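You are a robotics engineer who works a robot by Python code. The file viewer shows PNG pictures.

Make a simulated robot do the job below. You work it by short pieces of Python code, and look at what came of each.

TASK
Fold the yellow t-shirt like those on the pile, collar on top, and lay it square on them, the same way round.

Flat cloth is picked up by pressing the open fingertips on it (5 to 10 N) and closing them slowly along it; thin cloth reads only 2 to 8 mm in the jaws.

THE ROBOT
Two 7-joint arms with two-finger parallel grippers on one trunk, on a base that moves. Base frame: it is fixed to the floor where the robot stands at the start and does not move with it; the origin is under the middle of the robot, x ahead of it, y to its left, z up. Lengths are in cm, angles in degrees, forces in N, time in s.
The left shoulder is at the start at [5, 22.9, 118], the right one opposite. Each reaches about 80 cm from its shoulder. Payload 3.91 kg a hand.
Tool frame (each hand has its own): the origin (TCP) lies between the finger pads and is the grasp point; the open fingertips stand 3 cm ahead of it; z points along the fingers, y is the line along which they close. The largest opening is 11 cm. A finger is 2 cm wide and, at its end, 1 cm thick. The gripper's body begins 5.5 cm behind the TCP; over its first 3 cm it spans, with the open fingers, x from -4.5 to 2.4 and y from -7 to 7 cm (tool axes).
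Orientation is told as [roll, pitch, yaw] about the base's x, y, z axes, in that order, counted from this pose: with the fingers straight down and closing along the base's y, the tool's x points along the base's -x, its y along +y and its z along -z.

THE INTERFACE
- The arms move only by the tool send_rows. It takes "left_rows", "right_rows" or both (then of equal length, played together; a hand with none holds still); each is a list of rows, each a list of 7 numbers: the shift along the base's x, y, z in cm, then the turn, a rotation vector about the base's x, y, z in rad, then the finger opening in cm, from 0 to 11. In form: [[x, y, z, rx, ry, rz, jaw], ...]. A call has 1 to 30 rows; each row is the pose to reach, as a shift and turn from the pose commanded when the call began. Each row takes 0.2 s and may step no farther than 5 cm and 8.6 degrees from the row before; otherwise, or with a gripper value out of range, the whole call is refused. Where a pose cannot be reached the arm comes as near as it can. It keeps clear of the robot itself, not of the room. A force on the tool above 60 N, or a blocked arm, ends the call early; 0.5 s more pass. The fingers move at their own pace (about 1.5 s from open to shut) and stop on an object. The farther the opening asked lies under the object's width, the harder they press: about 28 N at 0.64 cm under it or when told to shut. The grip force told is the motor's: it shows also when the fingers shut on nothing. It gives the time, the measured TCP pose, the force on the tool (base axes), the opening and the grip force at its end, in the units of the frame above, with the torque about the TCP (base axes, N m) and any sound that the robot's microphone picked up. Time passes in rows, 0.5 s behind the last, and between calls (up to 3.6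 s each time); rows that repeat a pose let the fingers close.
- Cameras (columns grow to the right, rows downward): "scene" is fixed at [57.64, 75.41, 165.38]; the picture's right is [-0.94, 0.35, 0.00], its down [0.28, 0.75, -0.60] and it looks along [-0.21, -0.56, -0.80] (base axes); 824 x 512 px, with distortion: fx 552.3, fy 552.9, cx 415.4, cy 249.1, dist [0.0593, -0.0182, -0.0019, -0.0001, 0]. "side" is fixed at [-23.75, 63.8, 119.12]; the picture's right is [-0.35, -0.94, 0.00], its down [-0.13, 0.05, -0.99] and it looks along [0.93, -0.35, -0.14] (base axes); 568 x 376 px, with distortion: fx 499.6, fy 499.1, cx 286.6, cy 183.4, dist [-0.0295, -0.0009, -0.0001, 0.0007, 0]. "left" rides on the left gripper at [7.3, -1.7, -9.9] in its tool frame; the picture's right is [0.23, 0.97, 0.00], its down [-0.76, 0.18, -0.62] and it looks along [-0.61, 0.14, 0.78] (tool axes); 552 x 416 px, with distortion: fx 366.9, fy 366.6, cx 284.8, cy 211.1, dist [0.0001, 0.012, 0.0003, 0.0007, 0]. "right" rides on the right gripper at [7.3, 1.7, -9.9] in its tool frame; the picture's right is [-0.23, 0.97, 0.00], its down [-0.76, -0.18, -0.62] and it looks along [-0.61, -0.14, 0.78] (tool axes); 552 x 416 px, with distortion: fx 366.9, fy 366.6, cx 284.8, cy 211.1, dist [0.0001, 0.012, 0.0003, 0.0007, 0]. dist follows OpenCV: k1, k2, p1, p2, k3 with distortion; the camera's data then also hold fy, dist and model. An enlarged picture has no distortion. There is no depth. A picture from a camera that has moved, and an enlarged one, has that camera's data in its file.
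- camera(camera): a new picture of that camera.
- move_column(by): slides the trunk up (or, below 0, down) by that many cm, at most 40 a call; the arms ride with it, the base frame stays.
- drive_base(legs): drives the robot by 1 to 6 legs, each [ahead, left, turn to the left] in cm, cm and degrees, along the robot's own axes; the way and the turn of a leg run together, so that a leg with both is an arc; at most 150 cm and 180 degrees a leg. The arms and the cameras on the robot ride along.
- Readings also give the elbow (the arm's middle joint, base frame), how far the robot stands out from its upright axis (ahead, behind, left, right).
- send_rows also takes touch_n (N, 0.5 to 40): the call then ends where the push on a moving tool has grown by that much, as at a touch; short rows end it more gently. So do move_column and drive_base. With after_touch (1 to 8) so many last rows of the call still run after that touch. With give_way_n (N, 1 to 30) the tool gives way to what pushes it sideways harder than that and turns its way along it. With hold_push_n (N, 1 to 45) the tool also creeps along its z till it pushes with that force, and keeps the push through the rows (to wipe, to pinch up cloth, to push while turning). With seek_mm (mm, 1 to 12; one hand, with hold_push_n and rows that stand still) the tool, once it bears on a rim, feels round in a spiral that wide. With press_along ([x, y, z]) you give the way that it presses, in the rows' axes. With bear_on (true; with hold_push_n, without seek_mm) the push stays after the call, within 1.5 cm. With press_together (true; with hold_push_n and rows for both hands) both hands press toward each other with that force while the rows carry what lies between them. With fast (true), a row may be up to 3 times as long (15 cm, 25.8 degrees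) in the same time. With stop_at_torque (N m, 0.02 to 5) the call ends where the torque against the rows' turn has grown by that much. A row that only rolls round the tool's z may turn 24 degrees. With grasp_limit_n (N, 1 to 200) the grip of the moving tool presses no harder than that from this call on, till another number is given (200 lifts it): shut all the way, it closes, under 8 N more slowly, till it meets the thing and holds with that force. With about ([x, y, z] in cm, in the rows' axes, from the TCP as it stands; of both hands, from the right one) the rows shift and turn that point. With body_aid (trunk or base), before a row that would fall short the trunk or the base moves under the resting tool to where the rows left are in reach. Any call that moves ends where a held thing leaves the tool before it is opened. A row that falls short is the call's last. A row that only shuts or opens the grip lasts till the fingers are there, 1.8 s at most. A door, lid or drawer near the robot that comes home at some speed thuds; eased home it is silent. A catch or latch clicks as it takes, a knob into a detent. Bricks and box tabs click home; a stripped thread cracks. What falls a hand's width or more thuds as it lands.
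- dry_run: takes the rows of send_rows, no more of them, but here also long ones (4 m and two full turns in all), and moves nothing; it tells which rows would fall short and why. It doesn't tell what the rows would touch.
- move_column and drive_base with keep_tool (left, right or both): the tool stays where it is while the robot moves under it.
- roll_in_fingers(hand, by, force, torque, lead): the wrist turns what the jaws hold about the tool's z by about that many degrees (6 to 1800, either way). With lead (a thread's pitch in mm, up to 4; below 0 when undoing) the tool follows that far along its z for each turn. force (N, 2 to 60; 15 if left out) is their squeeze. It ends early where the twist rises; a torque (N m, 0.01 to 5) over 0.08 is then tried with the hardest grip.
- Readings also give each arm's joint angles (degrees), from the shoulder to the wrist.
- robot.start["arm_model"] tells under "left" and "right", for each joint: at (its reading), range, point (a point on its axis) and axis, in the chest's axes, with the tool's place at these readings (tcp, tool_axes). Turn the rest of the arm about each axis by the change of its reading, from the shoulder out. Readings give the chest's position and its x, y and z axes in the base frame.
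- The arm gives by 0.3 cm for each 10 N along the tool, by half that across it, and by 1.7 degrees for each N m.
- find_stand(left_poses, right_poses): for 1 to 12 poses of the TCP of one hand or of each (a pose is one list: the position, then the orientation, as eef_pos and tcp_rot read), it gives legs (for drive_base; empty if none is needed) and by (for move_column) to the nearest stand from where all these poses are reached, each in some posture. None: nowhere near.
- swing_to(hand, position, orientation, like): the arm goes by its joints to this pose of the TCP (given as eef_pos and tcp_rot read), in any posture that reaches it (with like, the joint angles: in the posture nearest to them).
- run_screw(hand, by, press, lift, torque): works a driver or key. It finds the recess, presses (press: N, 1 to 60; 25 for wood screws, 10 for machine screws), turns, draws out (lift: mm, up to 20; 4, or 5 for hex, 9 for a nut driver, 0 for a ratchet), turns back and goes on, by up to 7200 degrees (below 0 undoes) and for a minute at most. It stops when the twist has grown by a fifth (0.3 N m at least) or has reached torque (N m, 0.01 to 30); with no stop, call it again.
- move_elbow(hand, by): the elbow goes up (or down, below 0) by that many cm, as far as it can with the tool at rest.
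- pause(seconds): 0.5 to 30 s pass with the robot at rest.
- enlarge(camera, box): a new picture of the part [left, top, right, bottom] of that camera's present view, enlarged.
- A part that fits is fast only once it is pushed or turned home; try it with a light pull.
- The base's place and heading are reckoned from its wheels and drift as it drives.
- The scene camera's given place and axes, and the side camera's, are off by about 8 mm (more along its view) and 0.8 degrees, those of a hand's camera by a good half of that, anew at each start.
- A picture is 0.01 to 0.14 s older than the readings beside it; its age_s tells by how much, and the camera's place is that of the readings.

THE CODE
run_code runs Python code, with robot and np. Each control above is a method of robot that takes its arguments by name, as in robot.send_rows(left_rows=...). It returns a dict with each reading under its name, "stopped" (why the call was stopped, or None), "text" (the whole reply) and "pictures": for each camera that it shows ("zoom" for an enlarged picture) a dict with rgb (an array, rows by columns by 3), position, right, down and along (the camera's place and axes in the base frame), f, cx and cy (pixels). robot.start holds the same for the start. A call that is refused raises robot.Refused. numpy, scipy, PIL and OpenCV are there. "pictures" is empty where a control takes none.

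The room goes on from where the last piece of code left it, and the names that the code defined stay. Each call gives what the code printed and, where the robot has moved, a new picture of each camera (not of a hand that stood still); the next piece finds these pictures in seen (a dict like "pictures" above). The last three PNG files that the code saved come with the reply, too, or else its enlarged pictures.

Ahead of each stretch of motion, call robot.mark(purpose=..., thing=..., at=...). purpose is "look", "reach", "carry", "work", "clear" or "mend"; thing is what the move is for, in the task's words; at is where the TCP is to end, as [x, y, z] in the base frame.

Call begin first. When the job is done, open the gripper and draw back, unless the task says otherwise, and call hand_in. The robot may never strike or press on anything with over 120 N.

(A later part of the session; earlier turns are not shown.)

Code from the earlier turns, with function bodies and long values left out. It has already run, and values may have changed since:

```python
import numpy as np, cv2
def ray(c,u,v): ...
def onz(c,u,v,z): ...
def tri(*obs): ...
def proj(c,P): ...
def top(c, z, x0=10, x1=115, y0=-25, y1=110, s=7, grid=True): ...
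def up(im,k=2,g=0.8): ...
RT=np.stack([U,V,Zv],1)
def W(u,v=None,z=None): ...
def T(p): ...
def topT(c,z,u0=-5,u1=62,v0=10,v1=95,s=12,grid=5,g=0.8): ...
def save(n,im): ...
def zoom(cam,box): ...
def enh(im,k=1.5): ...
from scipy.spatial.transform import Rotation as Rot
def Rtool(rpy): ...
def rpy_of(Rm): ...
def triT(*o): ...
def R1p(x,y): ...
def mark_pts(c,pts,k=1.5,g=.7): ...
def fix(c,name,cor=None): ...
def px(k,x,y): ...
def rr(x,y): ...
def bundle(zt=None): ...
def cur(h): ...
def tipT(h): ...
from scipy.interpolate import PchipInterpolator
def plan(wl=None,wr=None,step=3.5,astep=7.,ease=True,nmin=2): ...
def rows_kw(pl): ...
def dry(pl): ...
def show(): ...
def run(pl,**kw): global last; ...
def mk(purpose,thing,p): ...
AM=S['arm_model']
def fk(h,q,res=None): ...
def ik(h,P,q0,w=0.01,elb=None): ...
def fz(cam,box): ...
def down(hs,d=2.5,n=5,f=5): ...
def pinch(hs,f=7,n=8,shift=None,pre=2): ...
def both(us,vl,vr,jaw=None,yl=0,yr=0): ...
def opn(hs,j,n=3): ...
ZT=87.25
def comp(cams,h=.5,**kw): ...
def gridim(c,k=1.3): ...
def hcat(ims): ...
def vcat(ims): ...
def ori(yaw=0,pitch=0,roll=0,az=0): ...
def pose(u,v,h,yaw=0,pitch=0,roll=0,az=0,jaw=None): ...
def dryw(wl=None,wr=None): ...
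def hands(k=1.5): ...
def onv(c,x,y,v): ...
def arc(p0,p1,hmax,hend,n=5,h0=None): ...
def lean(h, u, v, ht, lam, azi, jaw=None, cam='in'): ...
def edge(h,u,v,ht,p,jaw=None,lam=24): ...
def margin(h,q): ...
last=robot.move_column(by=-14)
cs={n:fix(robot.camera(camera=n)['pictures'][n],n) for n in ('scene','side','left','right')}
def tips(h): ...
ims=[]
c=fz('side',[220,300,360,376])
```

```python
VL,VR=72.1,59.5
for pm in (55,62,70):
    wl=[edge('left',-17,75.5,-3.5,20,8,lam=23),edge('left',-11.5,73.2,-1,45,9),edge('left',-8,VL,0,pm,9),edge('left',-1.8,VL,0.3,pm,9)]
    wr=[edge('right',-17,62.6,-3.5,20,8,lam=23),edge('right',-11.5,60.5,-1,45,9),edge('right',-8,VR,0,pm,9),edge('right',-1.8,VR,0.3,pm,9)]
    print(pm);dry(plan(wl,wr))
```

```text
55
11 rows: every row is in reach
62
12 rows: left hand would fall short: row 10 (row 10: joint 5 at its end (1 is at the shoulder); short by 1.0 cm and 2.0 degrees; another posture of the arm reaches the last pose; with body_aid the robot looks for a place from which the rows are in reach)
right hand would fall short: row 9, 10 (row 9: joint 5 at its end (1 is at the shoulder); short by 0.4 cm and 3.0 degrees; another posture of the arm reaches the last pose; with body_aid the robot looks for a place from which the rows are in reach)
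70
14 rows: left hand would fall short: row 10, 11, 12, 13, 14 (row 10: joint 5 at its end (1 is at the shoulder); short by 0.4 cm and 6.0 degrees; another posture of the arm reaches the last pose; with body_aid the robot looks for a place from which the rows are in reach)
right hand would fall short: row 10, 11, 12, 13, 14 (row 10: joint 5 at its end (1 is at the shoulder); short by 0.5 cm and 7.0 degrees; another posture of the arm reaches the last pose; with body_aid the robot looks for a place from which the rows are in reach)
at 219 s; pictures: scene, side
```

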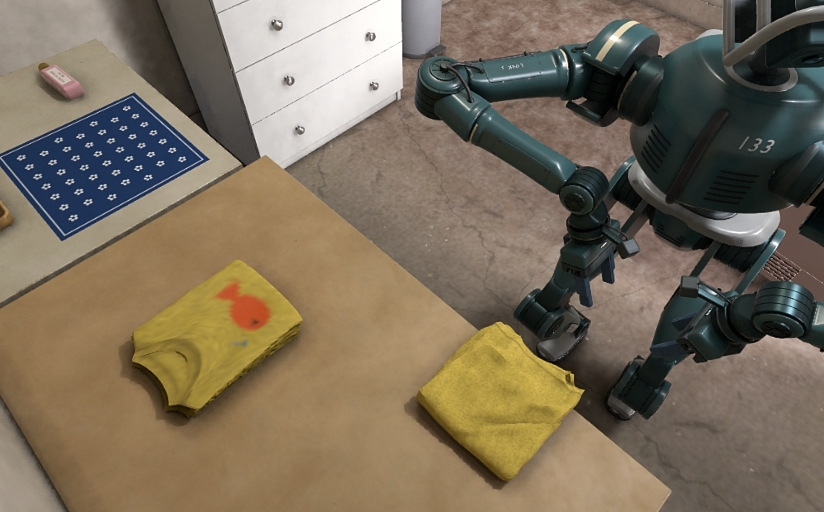

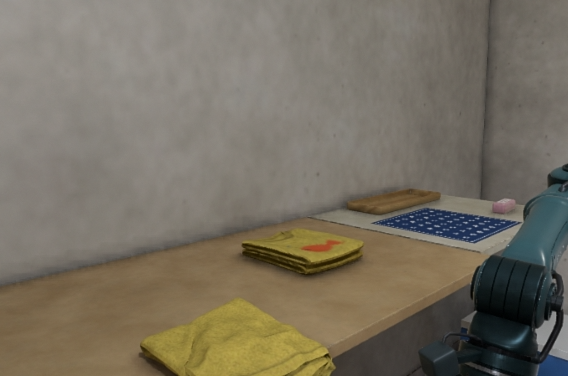

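```python
wl=[edge('left',-17,75.5,-3.5,20,8,lam=23),edge('left',-12.5,73.2,-1,43,9),edge('left',-9,VL,0,55,9)]
wr=[edge('right',-17,62.6,-3.5,20,8,lam=23),edge('right',-12.5,60.5,-1,43,9),edge('right',-9,VR,0,55,9)]
mk('reach','yellow t-shirt',edge('left',-1.8,VL,0.3,55))
run(plan(wl,wr));show()
cs={n:fix(robot.camera(camera=n)['pictures'][n],n) for n in ('left','right')}
save('a',hcat([up(enh(cs[h]['rgb'][::-1,::-1],1.),1.5) for h in cs]))
```

```text
["left joints allow a turn about the tool's z of: [200.0, -230.0]", "right joints allow a turn about the tool's z of: [230.0, -200.0]"]
left tip [-8.93e+00  7.22e+01 -7.00e-02] open 8.95 F [-0.2  0.8  0.3] grip 0.0 q [74.7, 49.9, -87.1, 136.9, -156.6, 63.7, -3.3] elbow [-29. 111.  99.]
right tip [-9.01 59.6  -0.1 ] open 8.95 F [0.1 0.7 0. ] grip 0.1 q [94.5, 47.0, -108.0, 136.8, -158.9, 59.6, 11.7] elbow [-27.  21. 105.]
stopped None t 221.6 chest [-54.7  65.6 104.3]
at 222 s; pictures: scene, right, left, side, a.png
```

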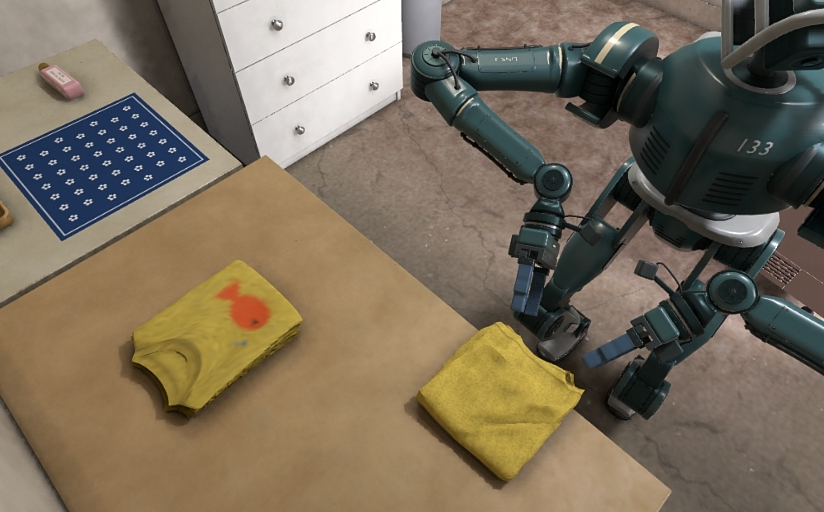

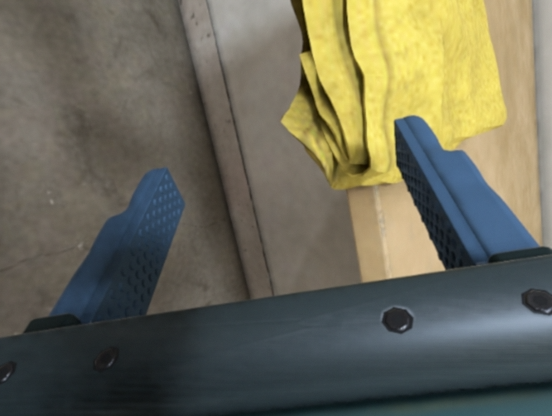

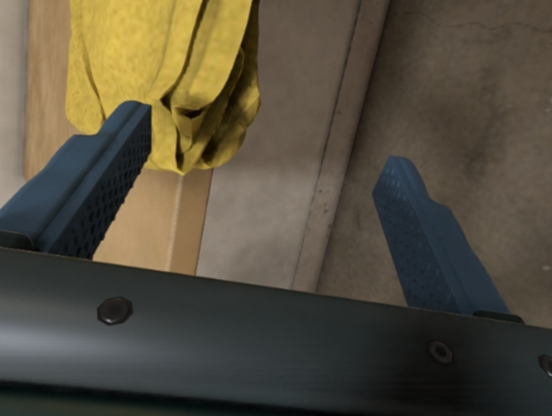

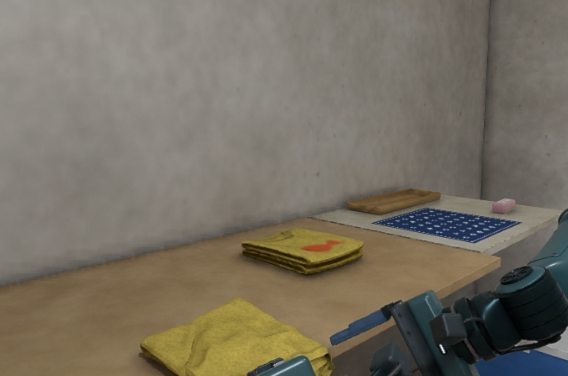

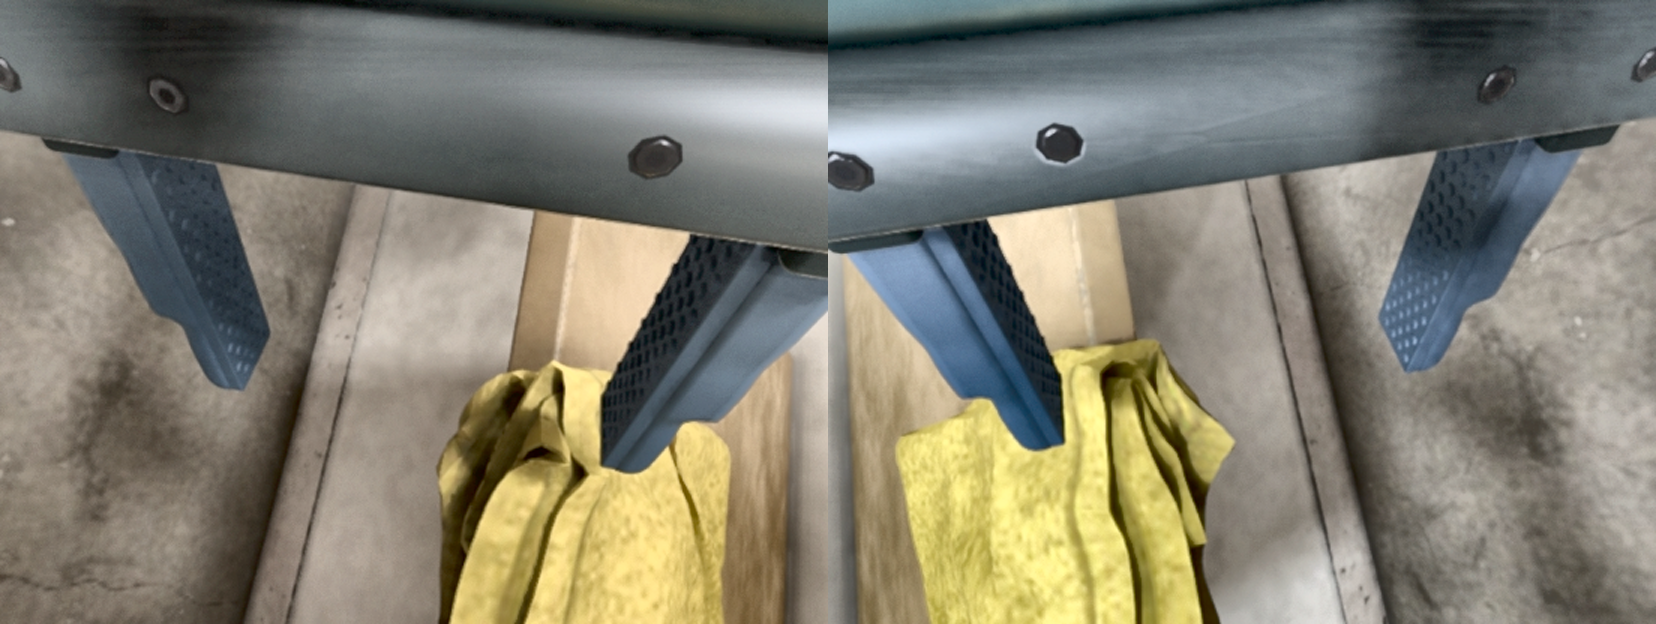

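```python
def Th(p): q=T(p);q[2]-=ZT;return q.round(2)
print('edge right',[Th(onz(cs['right'],*p,ZT)) for p in((377,192),(387,275))])
print('edge left',[Th(onz(cs['left'],*p,ZT)) for p in((181,180),(170,268))])
zl=fz('left',[100,0,320,200]);zr=fz('right',[240,0,460,200])
save('a',hcat([enh(zl['rgb'],1.5),enh(zr['rgb'],1.5)]))
zs=fz('side',[280,325,360,376]);save('b',enh(zs['rgb'],1.5))
zc=fz('scene',[480,305,620,425]);save('c',enh(zc['rgb'],1.5))
print(zl['rgb'].shape,zr['rgb'].shape)
```

```text
edge right [array([-2.35, 56.51,  0.  ]), array([-2.62, 51.63,  0.  ])]
edge left [array([-1.81, 75.25,  0.  ]), array([-1.97, 80.41,  0.  ])]
(417, 552, 3) (417, 552, 3)
at 222 s; pictures: a.png, b.png, c.png
```

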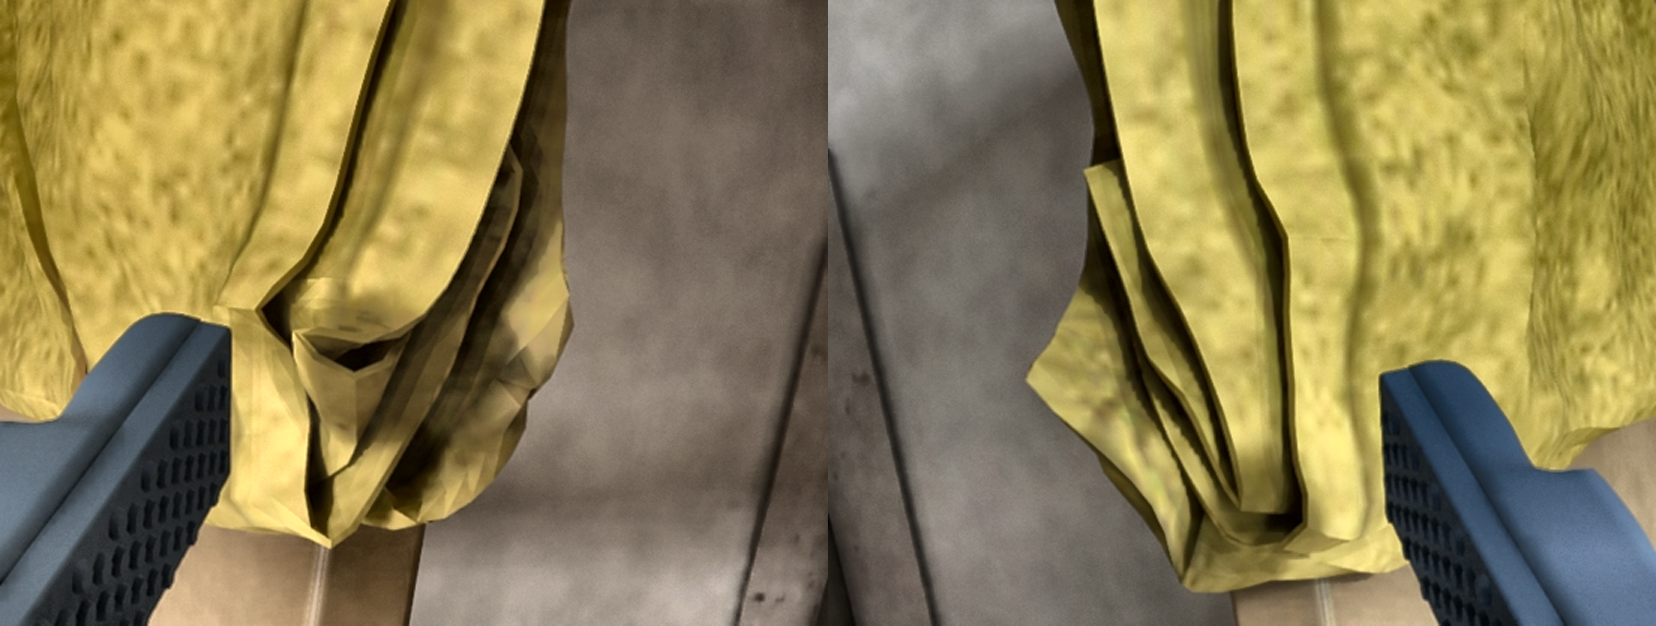

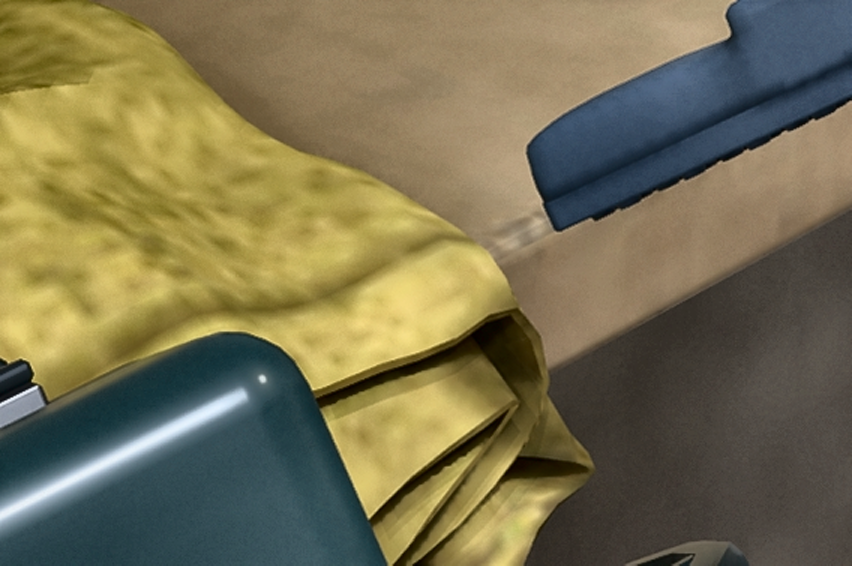

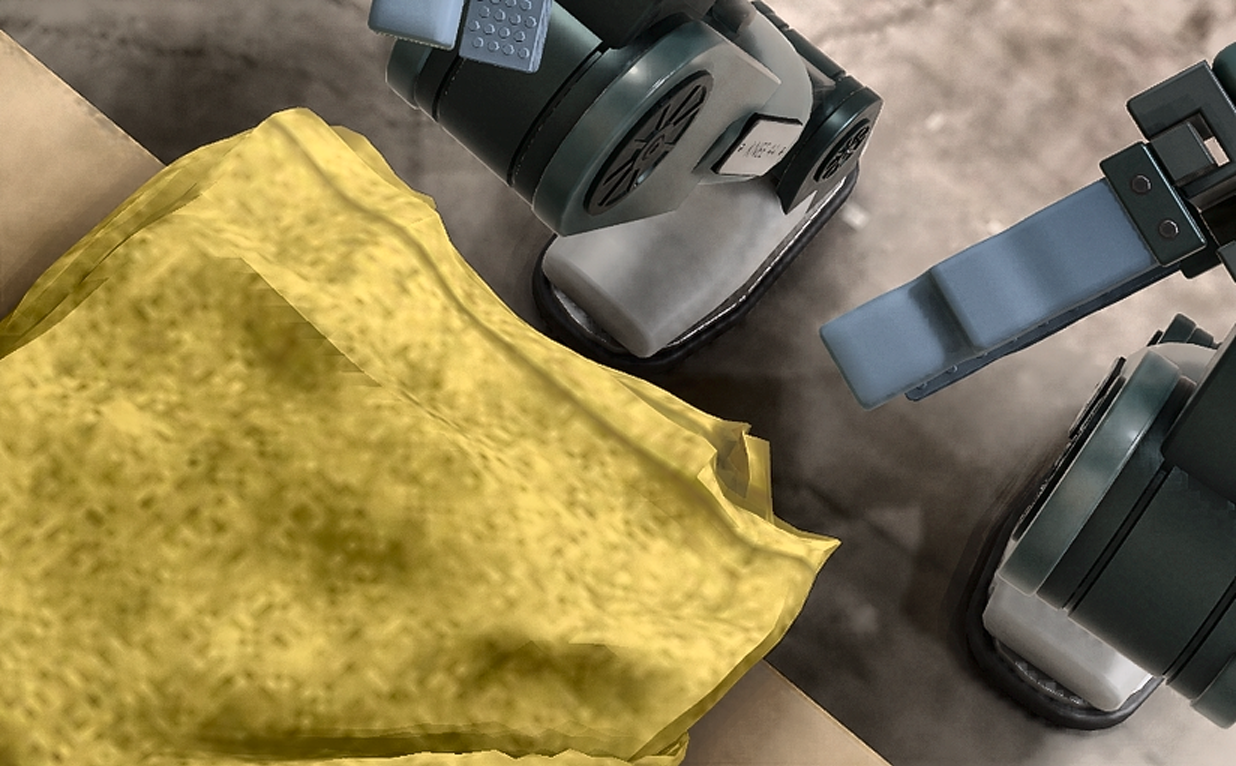

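```python
def corners(h):
    p,Rm,j=cur(h);j=last[h+'_opening']
    return np.array([p+3*Rm[:,2]+s*(j/2+t)*Rm[:,1]+x*Rm[:,0] for s in(-1,1) for t in(0,1) for x in(-1,1)])
def ov(c,P,k=1.5,col=(255,0,0)):
    im=enh(c['rgb'],k).copy()
    for q in proj(c,P):
        if np.all(np.abs(q)<5000): cv2.circle(im,(int((q[0]+.5)*k-.5),int((q[1]+.5)*k-.5)),3,col,-1)
    return im
P=np.vstack([corners('left'),corners('right')])
E=np.array([W(-1.2+0.3*(v-60)/12,v,ZT) for v in np.arange(40,90,1.)])
zs2=fz('side',[300,310,390,370]);zc2=fz('scene',[490,280,640,400])
save('a',ov(zs2,np.vstack([P,E])));save('b',ov(zc2,np.vstack([P,E])))
save('c',hcat([ov(cs[h],np.vstack([P,E])) for h in cs]))
```

```text
at 222 s; pictures: a.png, b.png, c.png
```

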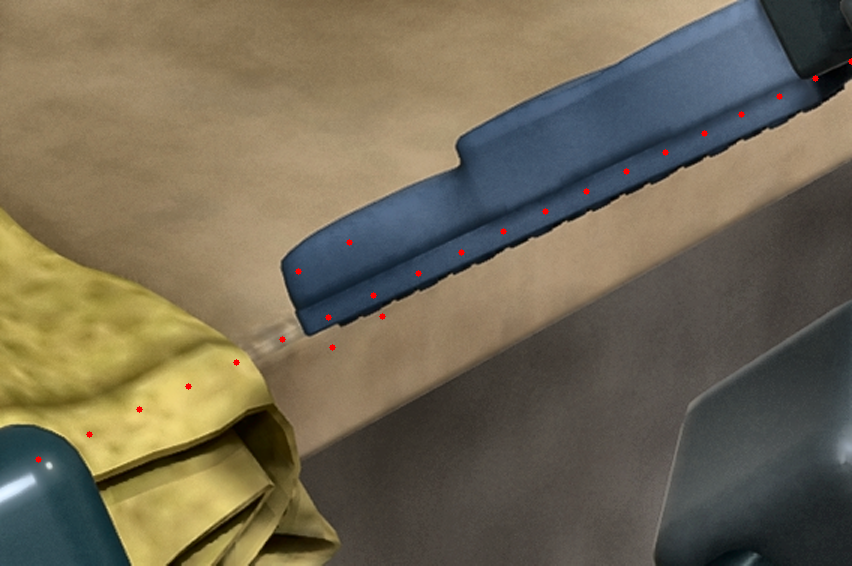

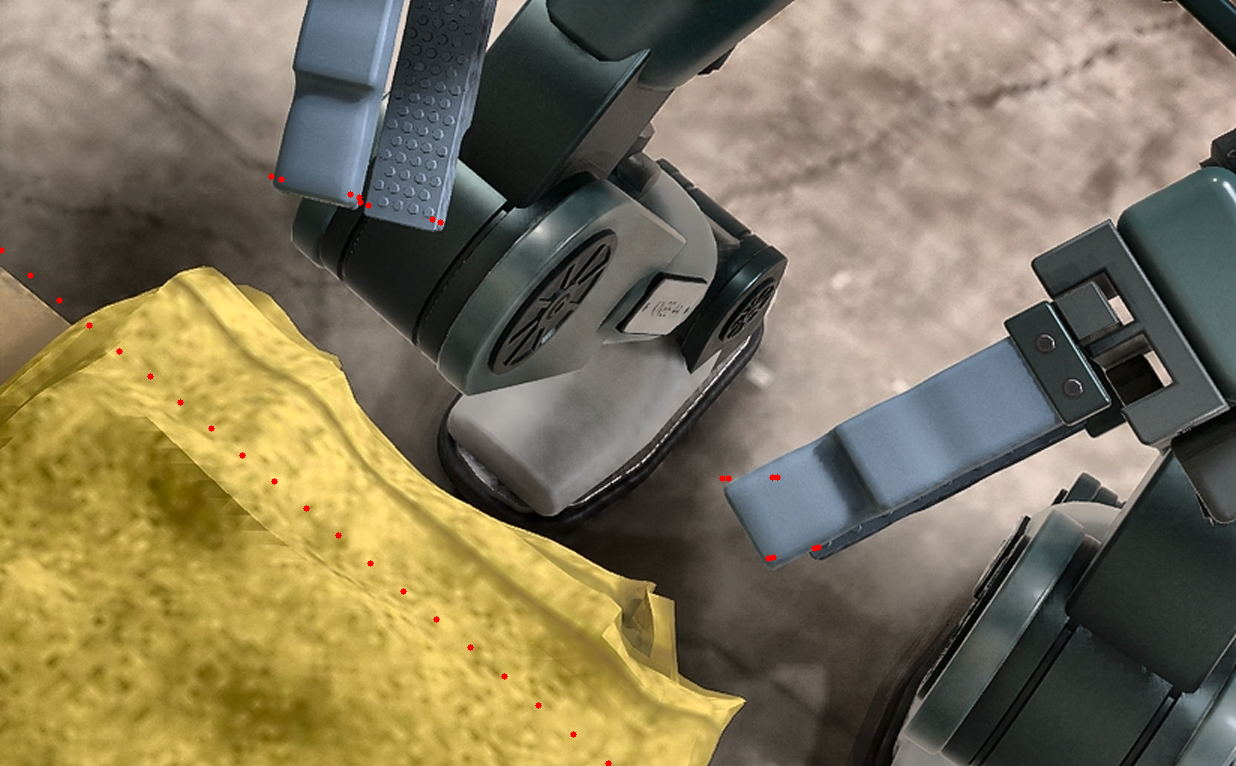

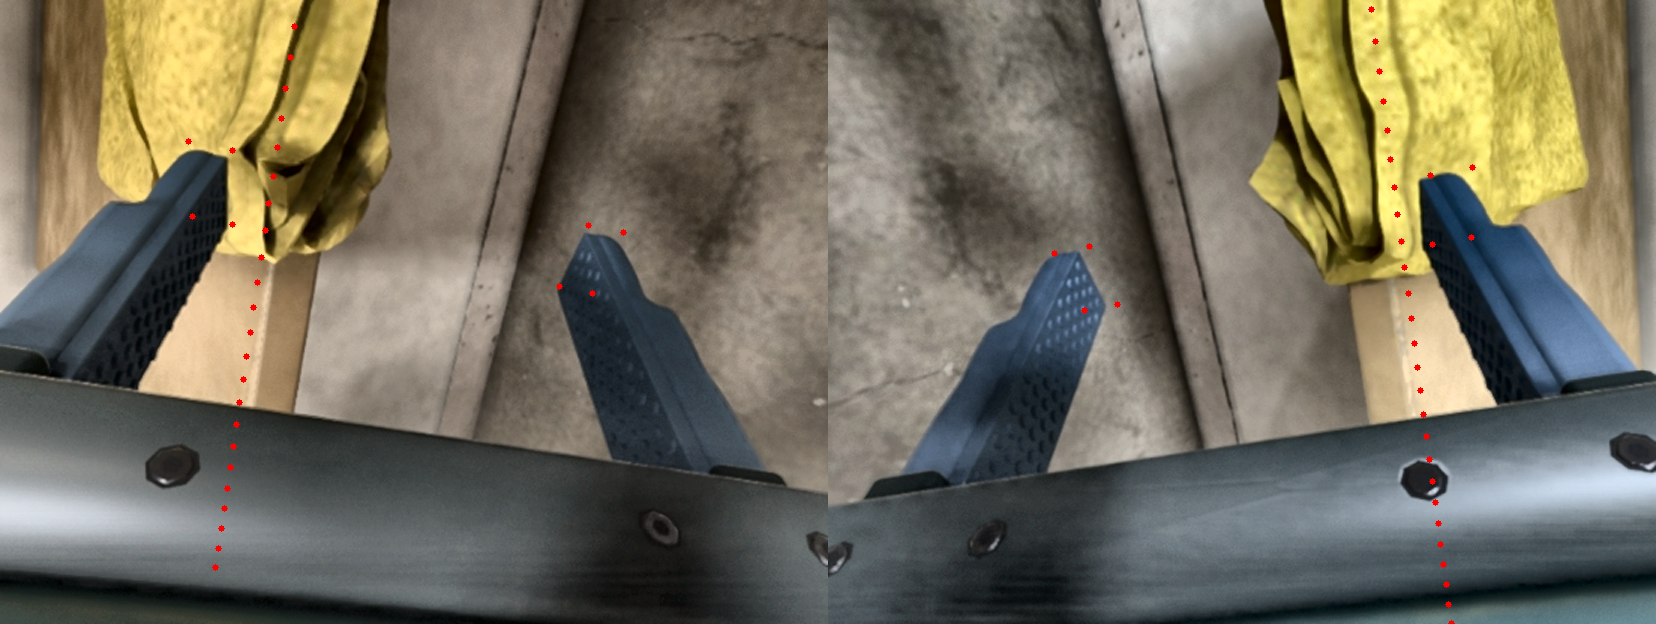

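```python
def t3(*o):
    p,e=tri(*o);return Th(p),e
k=1.5
print('R shoulder corner',t3((zr,(1186-828)/k,588/k),(zs,594/k,467/k)))
print('R neck pt?',t3((zr,(1028-828)/k,378/k),(zs,594/k,467/k)))
print('R hem corner',t3((zr,(1305-828)/k,528/k),(zs,512/k,314/k)))
print('R hem 2',t3((zr,(1238-828)/k,508/k),(zs,516/k,405/k)), t3((zr,(1238-828)/k,508/k),(zs,470/k,340/k)))
print('L hem corner',t3((zl,330/k,545/k),(zc,840/k,541/k)))
print('L hem notch',t3((zl,218/k,305/k),(zc,700/k,475/k)))
print('L hem b',t3((zl,296/k,333/k),(zc,750/k,427/k)))
for nm,c,p in (('Rneck',zr,((1028-828)/k,378/k)),('Lneck',zl,(572/k,325/k)),('Lsh',zl,(440/k,520/k)),('Rsh',zr,((1186-828)/k,588/k))):
    print(nm,[Th(onz(c,*p,ZT+h)) for h in(0,-1,-2,-3,-4)])
```

```text
R shoulder corner (array([-4.43, 57.36, -1.2 ]), [0.19, 0.19])
R neck pt? (array([-8.27, 61.27,  0.87]), [1.15, 1.15])
R hem corner (array([-3.68, 58.06,  0.73]), [0.18, 0.18])
R hem 2 (array([-4.230e+00,  5.858e+01, -5.000e-02]), [0.22, 0.22]) (array([-3.55, 58.44,  0.  ]), [0.63, 0.63])
L hem corner (array([-3.91, 74.47,  0.97]), [0.01, 0.01])
L hem notch (array([-2.22, 71.33,  2.43]), [0.01, 0.01])
L hem b (array([-4.22, 71.45,  2.07]), [0.0, 0.0])
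Rneck [array([-9.02, 61.28,  0.  ]), array([-7.86, 61.28, -1.  ]), array([-6.69, 61.27, -2.  ]), array([-5.53, 61.27, -3.  ]), array([-4.37, 61.27, -4.  ])]
Lneck [array([-7.67, 70.61,  0.  ]), array([-6.32, 70.56, -1.  ]), array([-4.96, 70.52, -2.  ]), array([-3.6 , 70.47, -3.  ]), array([-2.24, 70.43, -4.  ])]
Lsh [array([-5.32, 73.69,  0.  ]), array([-3.7 , 73.99, -1.  ]), array([-2.08, 74.28, -2.  ]), array([-0.47, 74.57, -3.  ]), array([ 1.15, 74.87, -4.  ])]
Rsh [array([-6.48, 57.88,  0.  ]), array([-5.04, 57.52, -1.  ]), array([-3.61, 57.16, -2.  ]), array([-2.18, 56.8 , -3.  ]), array([-0.75, 56.44, -4.  ])]
at 222 s; pictures: none, as the robot has not moved
```

```python
def low(h,u,v,ht,p,j):
    return edge(h,u+j/2*np.cos(np.radians(p)),v,ht+j/2*np.sin(np.radians(p)),p,j)
VL,VR=72.4,59.3
def gpath(h,v,ue,p=55):
    return [low(h,-7,v,-4.7,p,10.4),low(h,ue-1.2,v,-4.3,p,10.2),low(h,ue-.15,v,-2.6,p,8.3),low(h,ue,v,-0.4,p,5.5)]
for p in (55,53):
    wl=gpath('left',VL,-1.75,p);wr=gpath('right',VR,-2.05,p)
    pl=plan(wl,wr,step=1.0);dry(pl)
```

```text
13 rows: every row is in reach
13 rows: every row is in reach
at 222 s; pictures: scene, side
```

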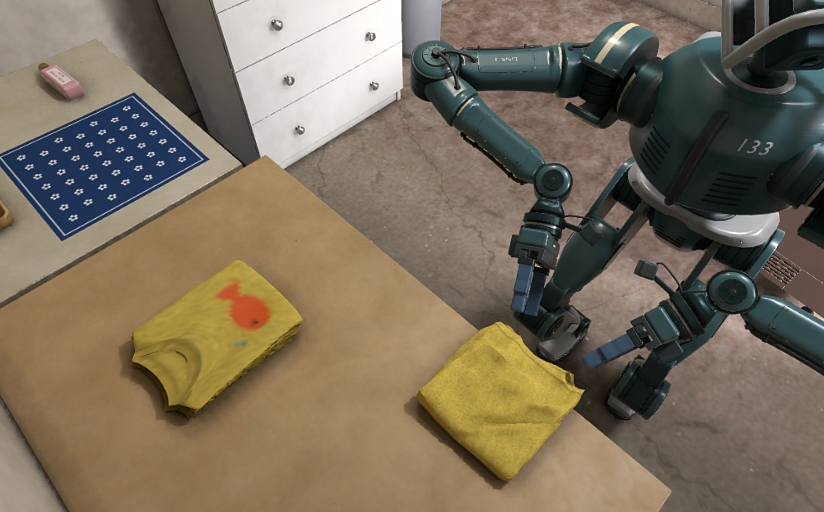

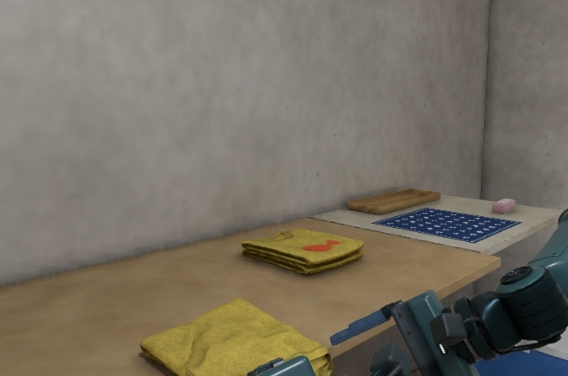

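```python
def plann(wl,wr,ns):
    out={}
    for h,w in(('left',wl),('right',wr)):
        if not w: continue
        p0,R0_,j=cur(h);k=[np.r_[np.zeros(6),j]]
        for p,Rm,jj in w:
            j=j if jj is None else jj
            k.append(np.r_[p-p0,Rot.from_matrix(Rm@R0_.T).as_rotvec(),j])
        t=np.r_[0,np.cumsum(ns)]
        out[h]=PchipInterpolator(t,np.array(k),axis=0)(np.arange(1,t[-1]+1));out[h][:,6]=np.clip(out[h][:,6],0,11)
    return out
wl=gpath('left',VL,-1.75);wr=gpath('right',VR,-2.05)
mk('reach','yellow t-shirt',edge('left',-1.75,VL,0.2,55))
run(plann(wl,wr,[4,3,3,4]));show()
zl=fz('left',[120,0,440,240]);zr=fz('right',[130,0,450,240])
save('a',hcat([enh(zl['rgb'],1.5),enh(zr['rgb'],1.5)]))
zc=fz('scene',[440,290,640,440]);save('c',enh(zc['rgb'],1.3))
```

```text
["left joints allow a turn about the tool's z of: [210.0, -250.0]", "right joints allow a turn about the tool's z of: [250.0, -210.0]", 'stopped in row 14 (left hand): the held thing left the tool; the commanded pose is now the measured one']
left tip [-2.000e-02  7.234e+01  2.190e+00] open 5.5 F [-1.3  0.9 -0.5] grip 0.5 q [80.9, 46.0, -86.4, 119.5, -145.7, 53.0, -12.1] elbow [-27. 109. 101.]
right tip [-0.48 59.27  2.04] open 5.54 F [-0.3 -0.3  0.2] grip 0.0 q [98.7, 44.1, -107.4, 120.3, -149.2, 46.7, 4.0] elbow [-26.  22. 108.]
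stopped stopped in row 14 (left hand): the held thing left the tool; the commanded pose is now the measured one t 225.2 chest [-54.8  65.6 104.3]
at 225 s; pictures: scene, right, left, side, a.png, c.png
```

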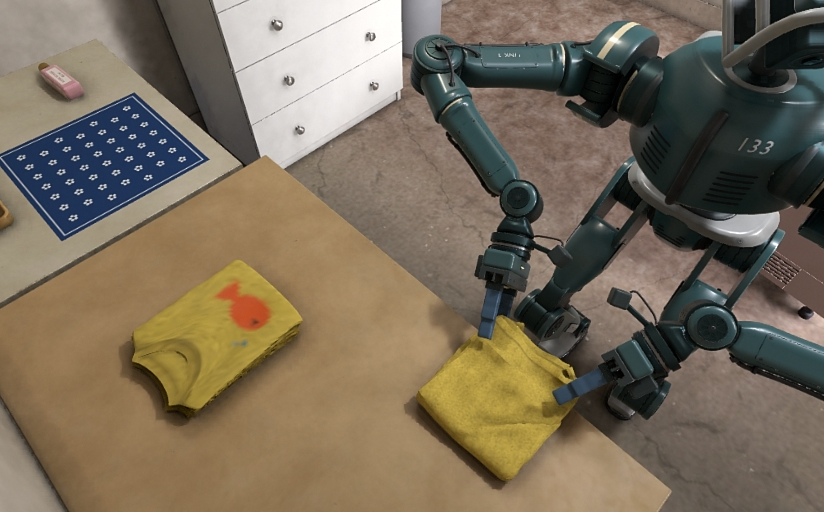

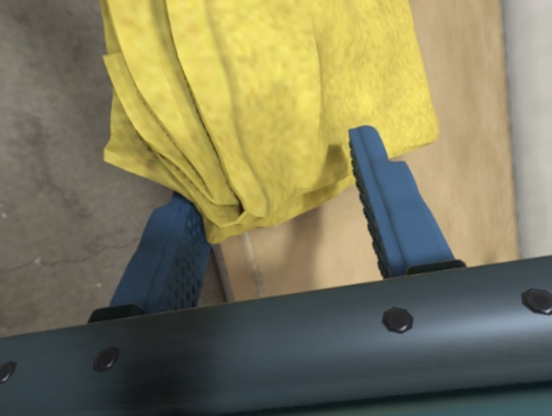

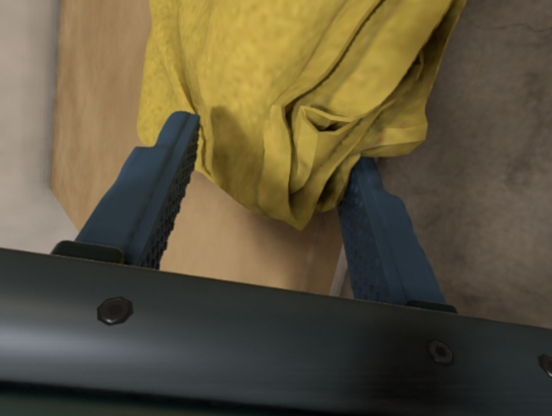

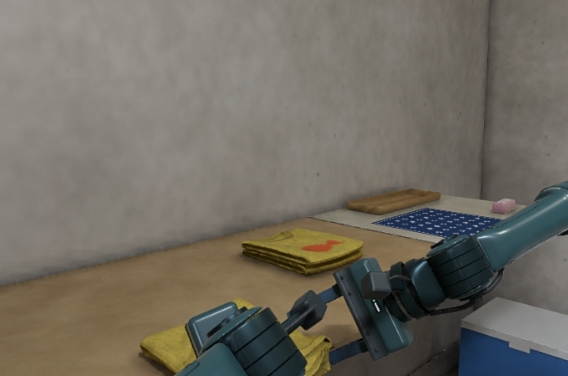

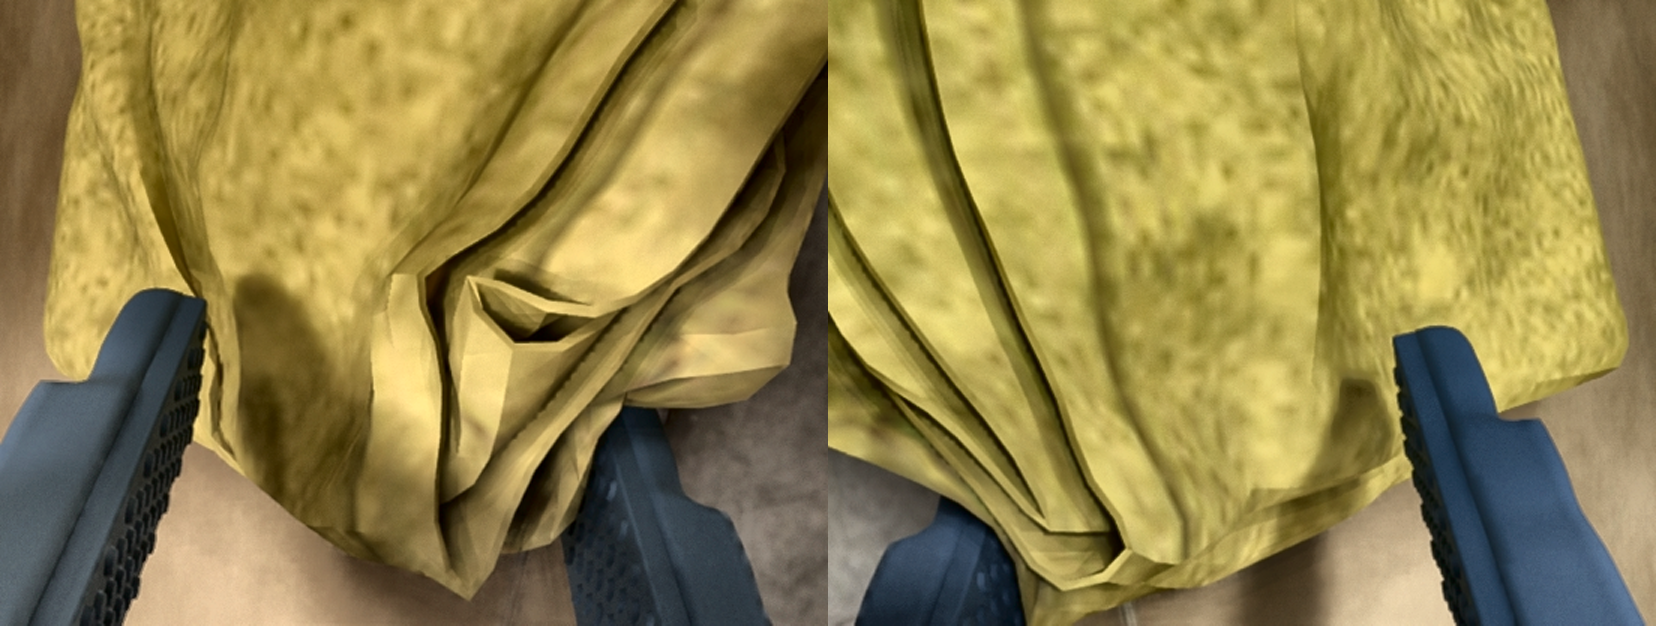

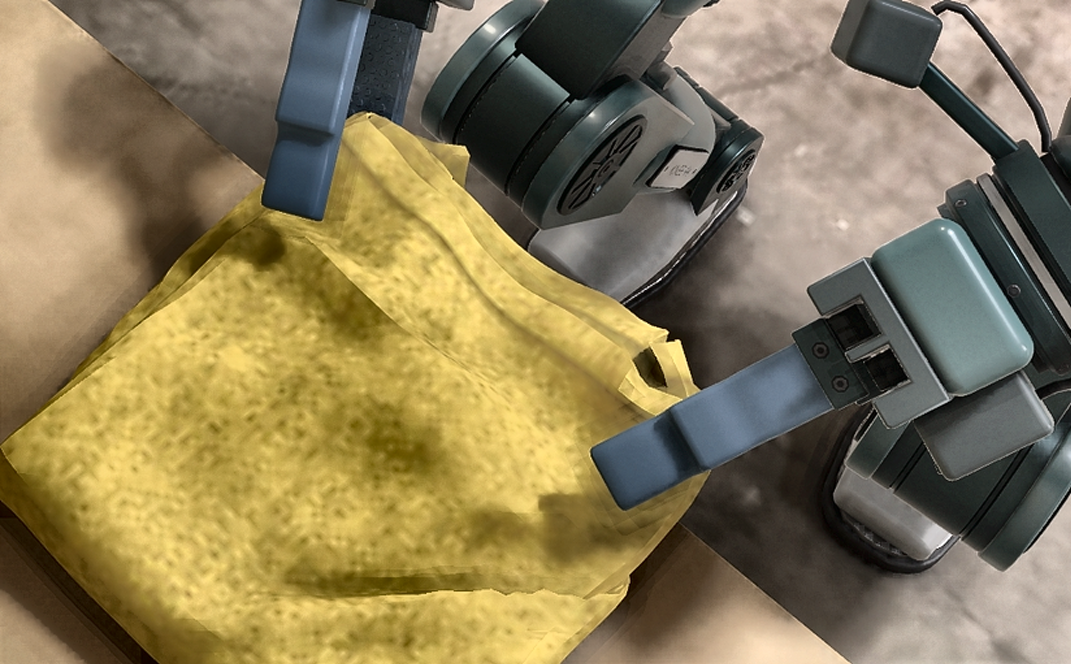

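```python
wl=[edge('left',-1.3,VL,0.8,55,1.0),edge('left',-1.5,VL,0.6,55,0),edge('left',-1.5,VL,0.6,55,0)]
wr=[edge('right',-1.65,VR+.15,0.7,55,1.0),edge('right',-1.85,VR+.2,0.55,55,0),edge('right',-1.85,VR+.2,0.55,55,0)]
mk('reach','yellow t-shirt',wl[-1])
run(plann(wl,wr,[6,2,2]));show()
zl=fz('left',[120,0,440,240]);zr=fz('right',[130,0,450,240])
save('a',hcat([enh(zl['rgb'],1.5),enh(zr['rgb'],1.5)]))
zc=fz('scene',[410,290,640,490]);save('c',enh(zc['rgb'],1.3))
```

```text
["left joints allow a turn about the tool's z of: [210.0, -250.0]", "right joints allow a turn about the tool's z of: [240.0, -210.0]"]
left tip [-1.54 72.42  0.8 ] open 0.79 F [1.9 0.  3.7] grip 21.1 q [78.2, 47.1, -86.8, 122.2, -150.0, 53.4, -10.2] elbow [-28. 110. 100.]
right tip [-1.78 59.55  0.65] open 0.72 F [1.1 0.5 2.6] grip 21.5 q [96.2, 44.4, -107.3, 122.3, -153.0, 48.4, 5.7] elbow [-26.  22. 106.]
stopped None t 227.7 chest [-54.8  65.6 104.3]
at 228 s; pictures: scene, right, left, side, a.png, c.png
```

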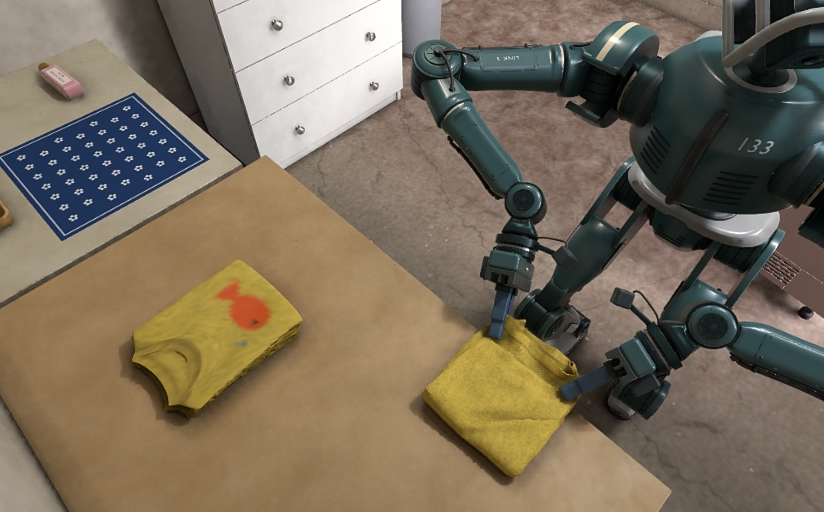

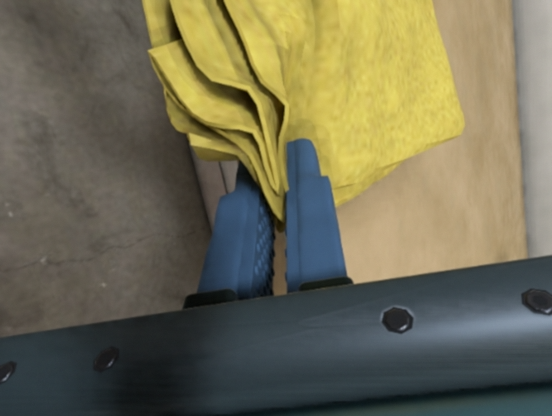

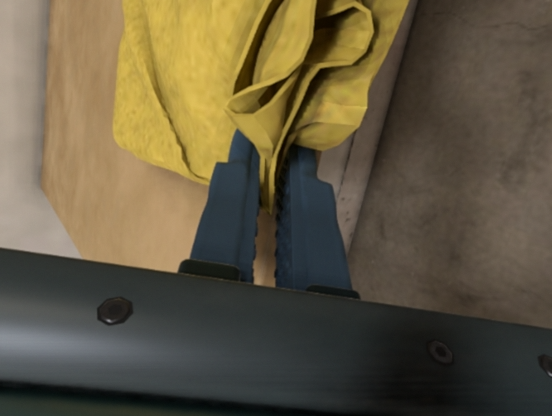

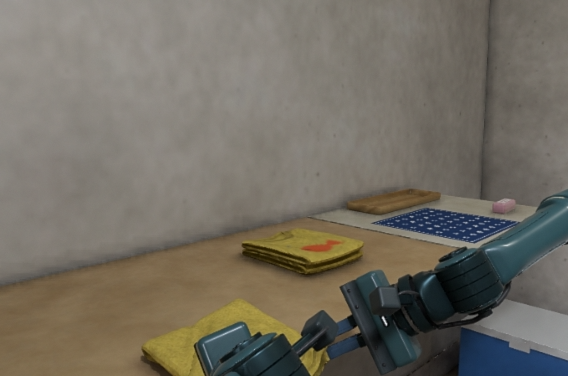

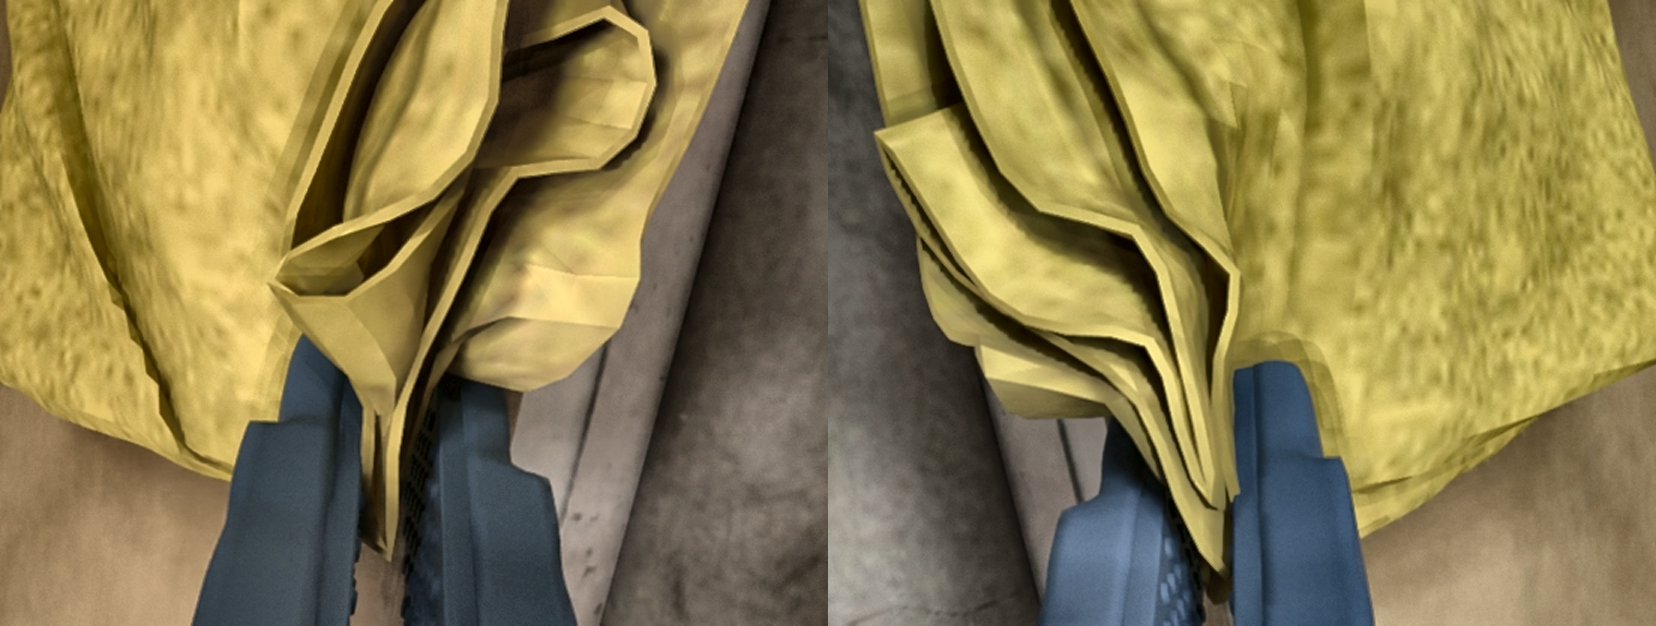

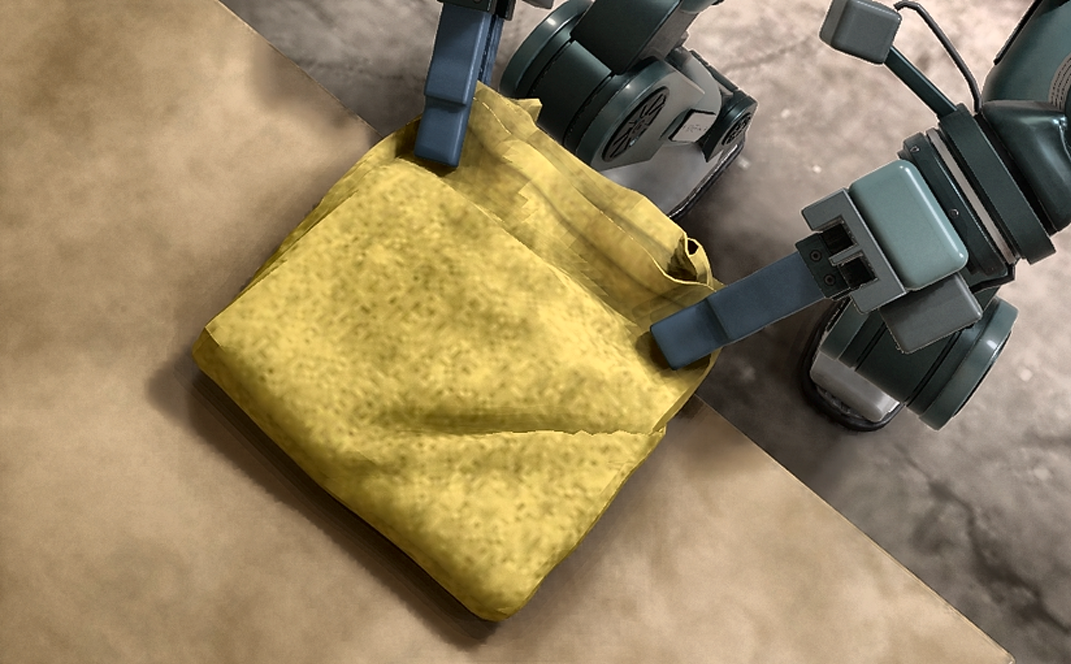

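```python
print(last['stands out'],last['trunk travel left (down, up)'],last['robot x, y, heading'])
print(np.array(AM['left']['range']).T,np.array(AM['right']['range']).T)
real=last
def test(cu,cz,seq,vc=29):
    global last
    fake=dict(real);fake['chest position']=W(cu,vc,cz);last=fake;out=[]
    try:
        for h,s in(('left',1),('right',-1)):
            q=np.array(real[h+'_joint angles'],float);r=[]
            for u,ht,p in seq:
                q,e,el=ik(h,edge(h,u,vc+s*6.4,ht,p),q);r.append((float(e),int(margin(h,q))))
            out.append((r,q.round().tolist()))
    finally: last=real
    return out
for cu in(-30,-25,-21):
  for cz in(112,118,126,134):
    o=test(cu,cz,[(22,26,20),(18,22,10),(28,16,-5),(35.5,5.5,-10),(35.5,5.5,-20),(35.5,5.5,-30),(41,9,-20)])
    print(cu,cz,o[0][0],o[0][1]);print('      ',o[1][0])
```

```text
[54.4, 29.5, 50.2, 49.8] [-26.4, 23.9] [-20.02, 24.31, 24.6]
[[ -66.  -23. -147.    2. -164. -115. -172.]
 [ 170.  147.  147.  144.  164.  115.  172.]] [[ -66.  -23. -147.    2. -164. -115. -172.]
 [ 170.  147.  147.  144.  164.  115.  172.]]
-30 112 [(0.0, 25), (0.0, 23), (0.0, 16), (2.81, 6), (5.69, 6), (8.47, 6), (10.4, 6)] [93.0, -2.0, -85.0, 8.0, -67.0, 96.0, -71.0]
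       [(0.0, 32), (0.0, 31), (0.0, 21), (2.78, 6), (5.66, 6), (8.44, 6), (10.37, 6)]
-30 118 [(0.0, 31), (0.0, 30), (0.0, 22), (3.0, 6), (5.92, 6), (8.76, 6), (10.35, 6)] [88.0, -2.0, -84.0, 8.0, -69.0, 92.0, -74.0]
       [(0.0, 40), (0.0, 38), (0.0, 28), (2.97, 6), (5.88, 6), (8.73, 6), (10.32, 6)]
-30 126 [(0.0, 40), (0.0, 39), (0.0, 30), (3.99, 6), (6.92, 6), (9.82, 6), (10.95, 6)] [81.0, -2.0, -82.0, 8.0, -73.0, 86.0, -76.0]
       [(0.0, 41), (0.0, 39), (0.0, 36), (3.96, 6), (6.89, 6), (9.79, 6), (10.92, 6)]
-30 134 [(0.0, 40), (0.0, 40), (0.0, 37), (5.79, 6), (8.7, 6), (11.62, 6), (12.3, 6)] [75.0, -2.0, -82.0, 8.0, -74.0, 79.0, -79.0]
       [(0.0, 40), (0.0, 40), (0.0, 42), (5.76, 6), (8.67, 6), (11.59, 6), (12.27, 6)]
-25 112 [(0.0, 25), (0.0, 25), (0.0, 20), (0.0, 21), (1.47, 6), (4.22, 6), (6.19, 6)] [92.0, -3.0, -74.0, 8.0, -77.0, 101.0, -71.0]
       [(0.0, 34), (0.0, 33), (0.0, 26), (0.0, 24), (1.43, 6), (4.18, 6), (6.16, 6)]
-25 118 [(0.0, 32), (0.0, 31), (0.0, 26), (0.0, 26), (1.73, 6), (4.56, 6), (6.15, 6)] [87.0, -3.0, -76.0, 8.0, -77.0, 96.0, -73.0]
       [(0.0, 35), (0.0, 31), (0.0, 32), (0.0, 29), (1.7, 6), (4.53, 6), (6.12, 6)]
-25 126 [(0.0, 30), (0.0, 27), (0.0, 34), (0.0, 13), (2.82, 6), (5.72, 6), (6.8, 6)] [80.0, -3.0, -81.0, 8.0, -74.0, 90.0, -76.0]
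       [(0.0, 30), (0.0, 27), (0.0, 41), (0.0, 14), (2.79, 6), (5.69, 6), (6.77, 6)]
-25 134 [(0.0, 29), (0.0, 28), (0.0, 41), (1.8, 6), (4.72, 6), (7.65, 6), (8.23, 6)] [74.0, -3.0, -82.0, 8.0, -74.0, 82.0, -79.0]
       [(0.0, 28), (0.0, 28), (0.0, 48), (1.77, 6), (4.69, 6), (7.62, 6), (8.2, 6)]
-21 112 [(0.0, 26), (0.0, 26), (0.0, 22), (0.0, 24), (0.0, 15), (0.8, 4), (2.81, 6)] [92.0, -3.0, -69.0, 8.0, -82.0, 105.0, -70.0]
       [(0.0, 33), (0.0, 28), (0.0, 29), (0.0, 29), (0.0, 18), (0.77, 5), (2.78, 6)]
-21 118 [(0.0, 26), (0.0, 23), (0.0, 28), (0.0, 30), (0.0, 20), (1.19, 6), (2.78, 6)] [86.0, -3.0, -71.0, 8.0, -82.0, 100.0, -73.0]
       [(0.0, 26), (0.0, 22), (0.0, 36), (0.0, 35), (0.0, 23), (1.16, 6), (2.75, 6)]
-21 126 [(0.0, 21), (0.0, 19), (0.0, 36), (0.0, 36), (0.0, 20), (2.45, 6), (3.48, 6)] [79.0, -3.0, -72.0, 8.0, -82.0, 93.0, -76.0]
       [(0.0, 21), (0.0, 19), (0.0, 45), (0.0, 40), (0.0, 21), (2.42, 6), (3.45, 6)]
-21 134 [(0.0, 20), (0.0, 19), (0.0, 44), (0.0, 32), (1.57, 6), (4.5, 6), (5.0, 6)] [73.0, -3.0, -77.0, 8.0, -79.0, 85.0, -79.0]
       [(0.0, 20), (0.0, 19), (0.0, 50), (0.0, 32), (1.54, 6), (4.47, 6), (4.97, 6)]
at 228 s; pictures: none, as the robot has not moved
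```

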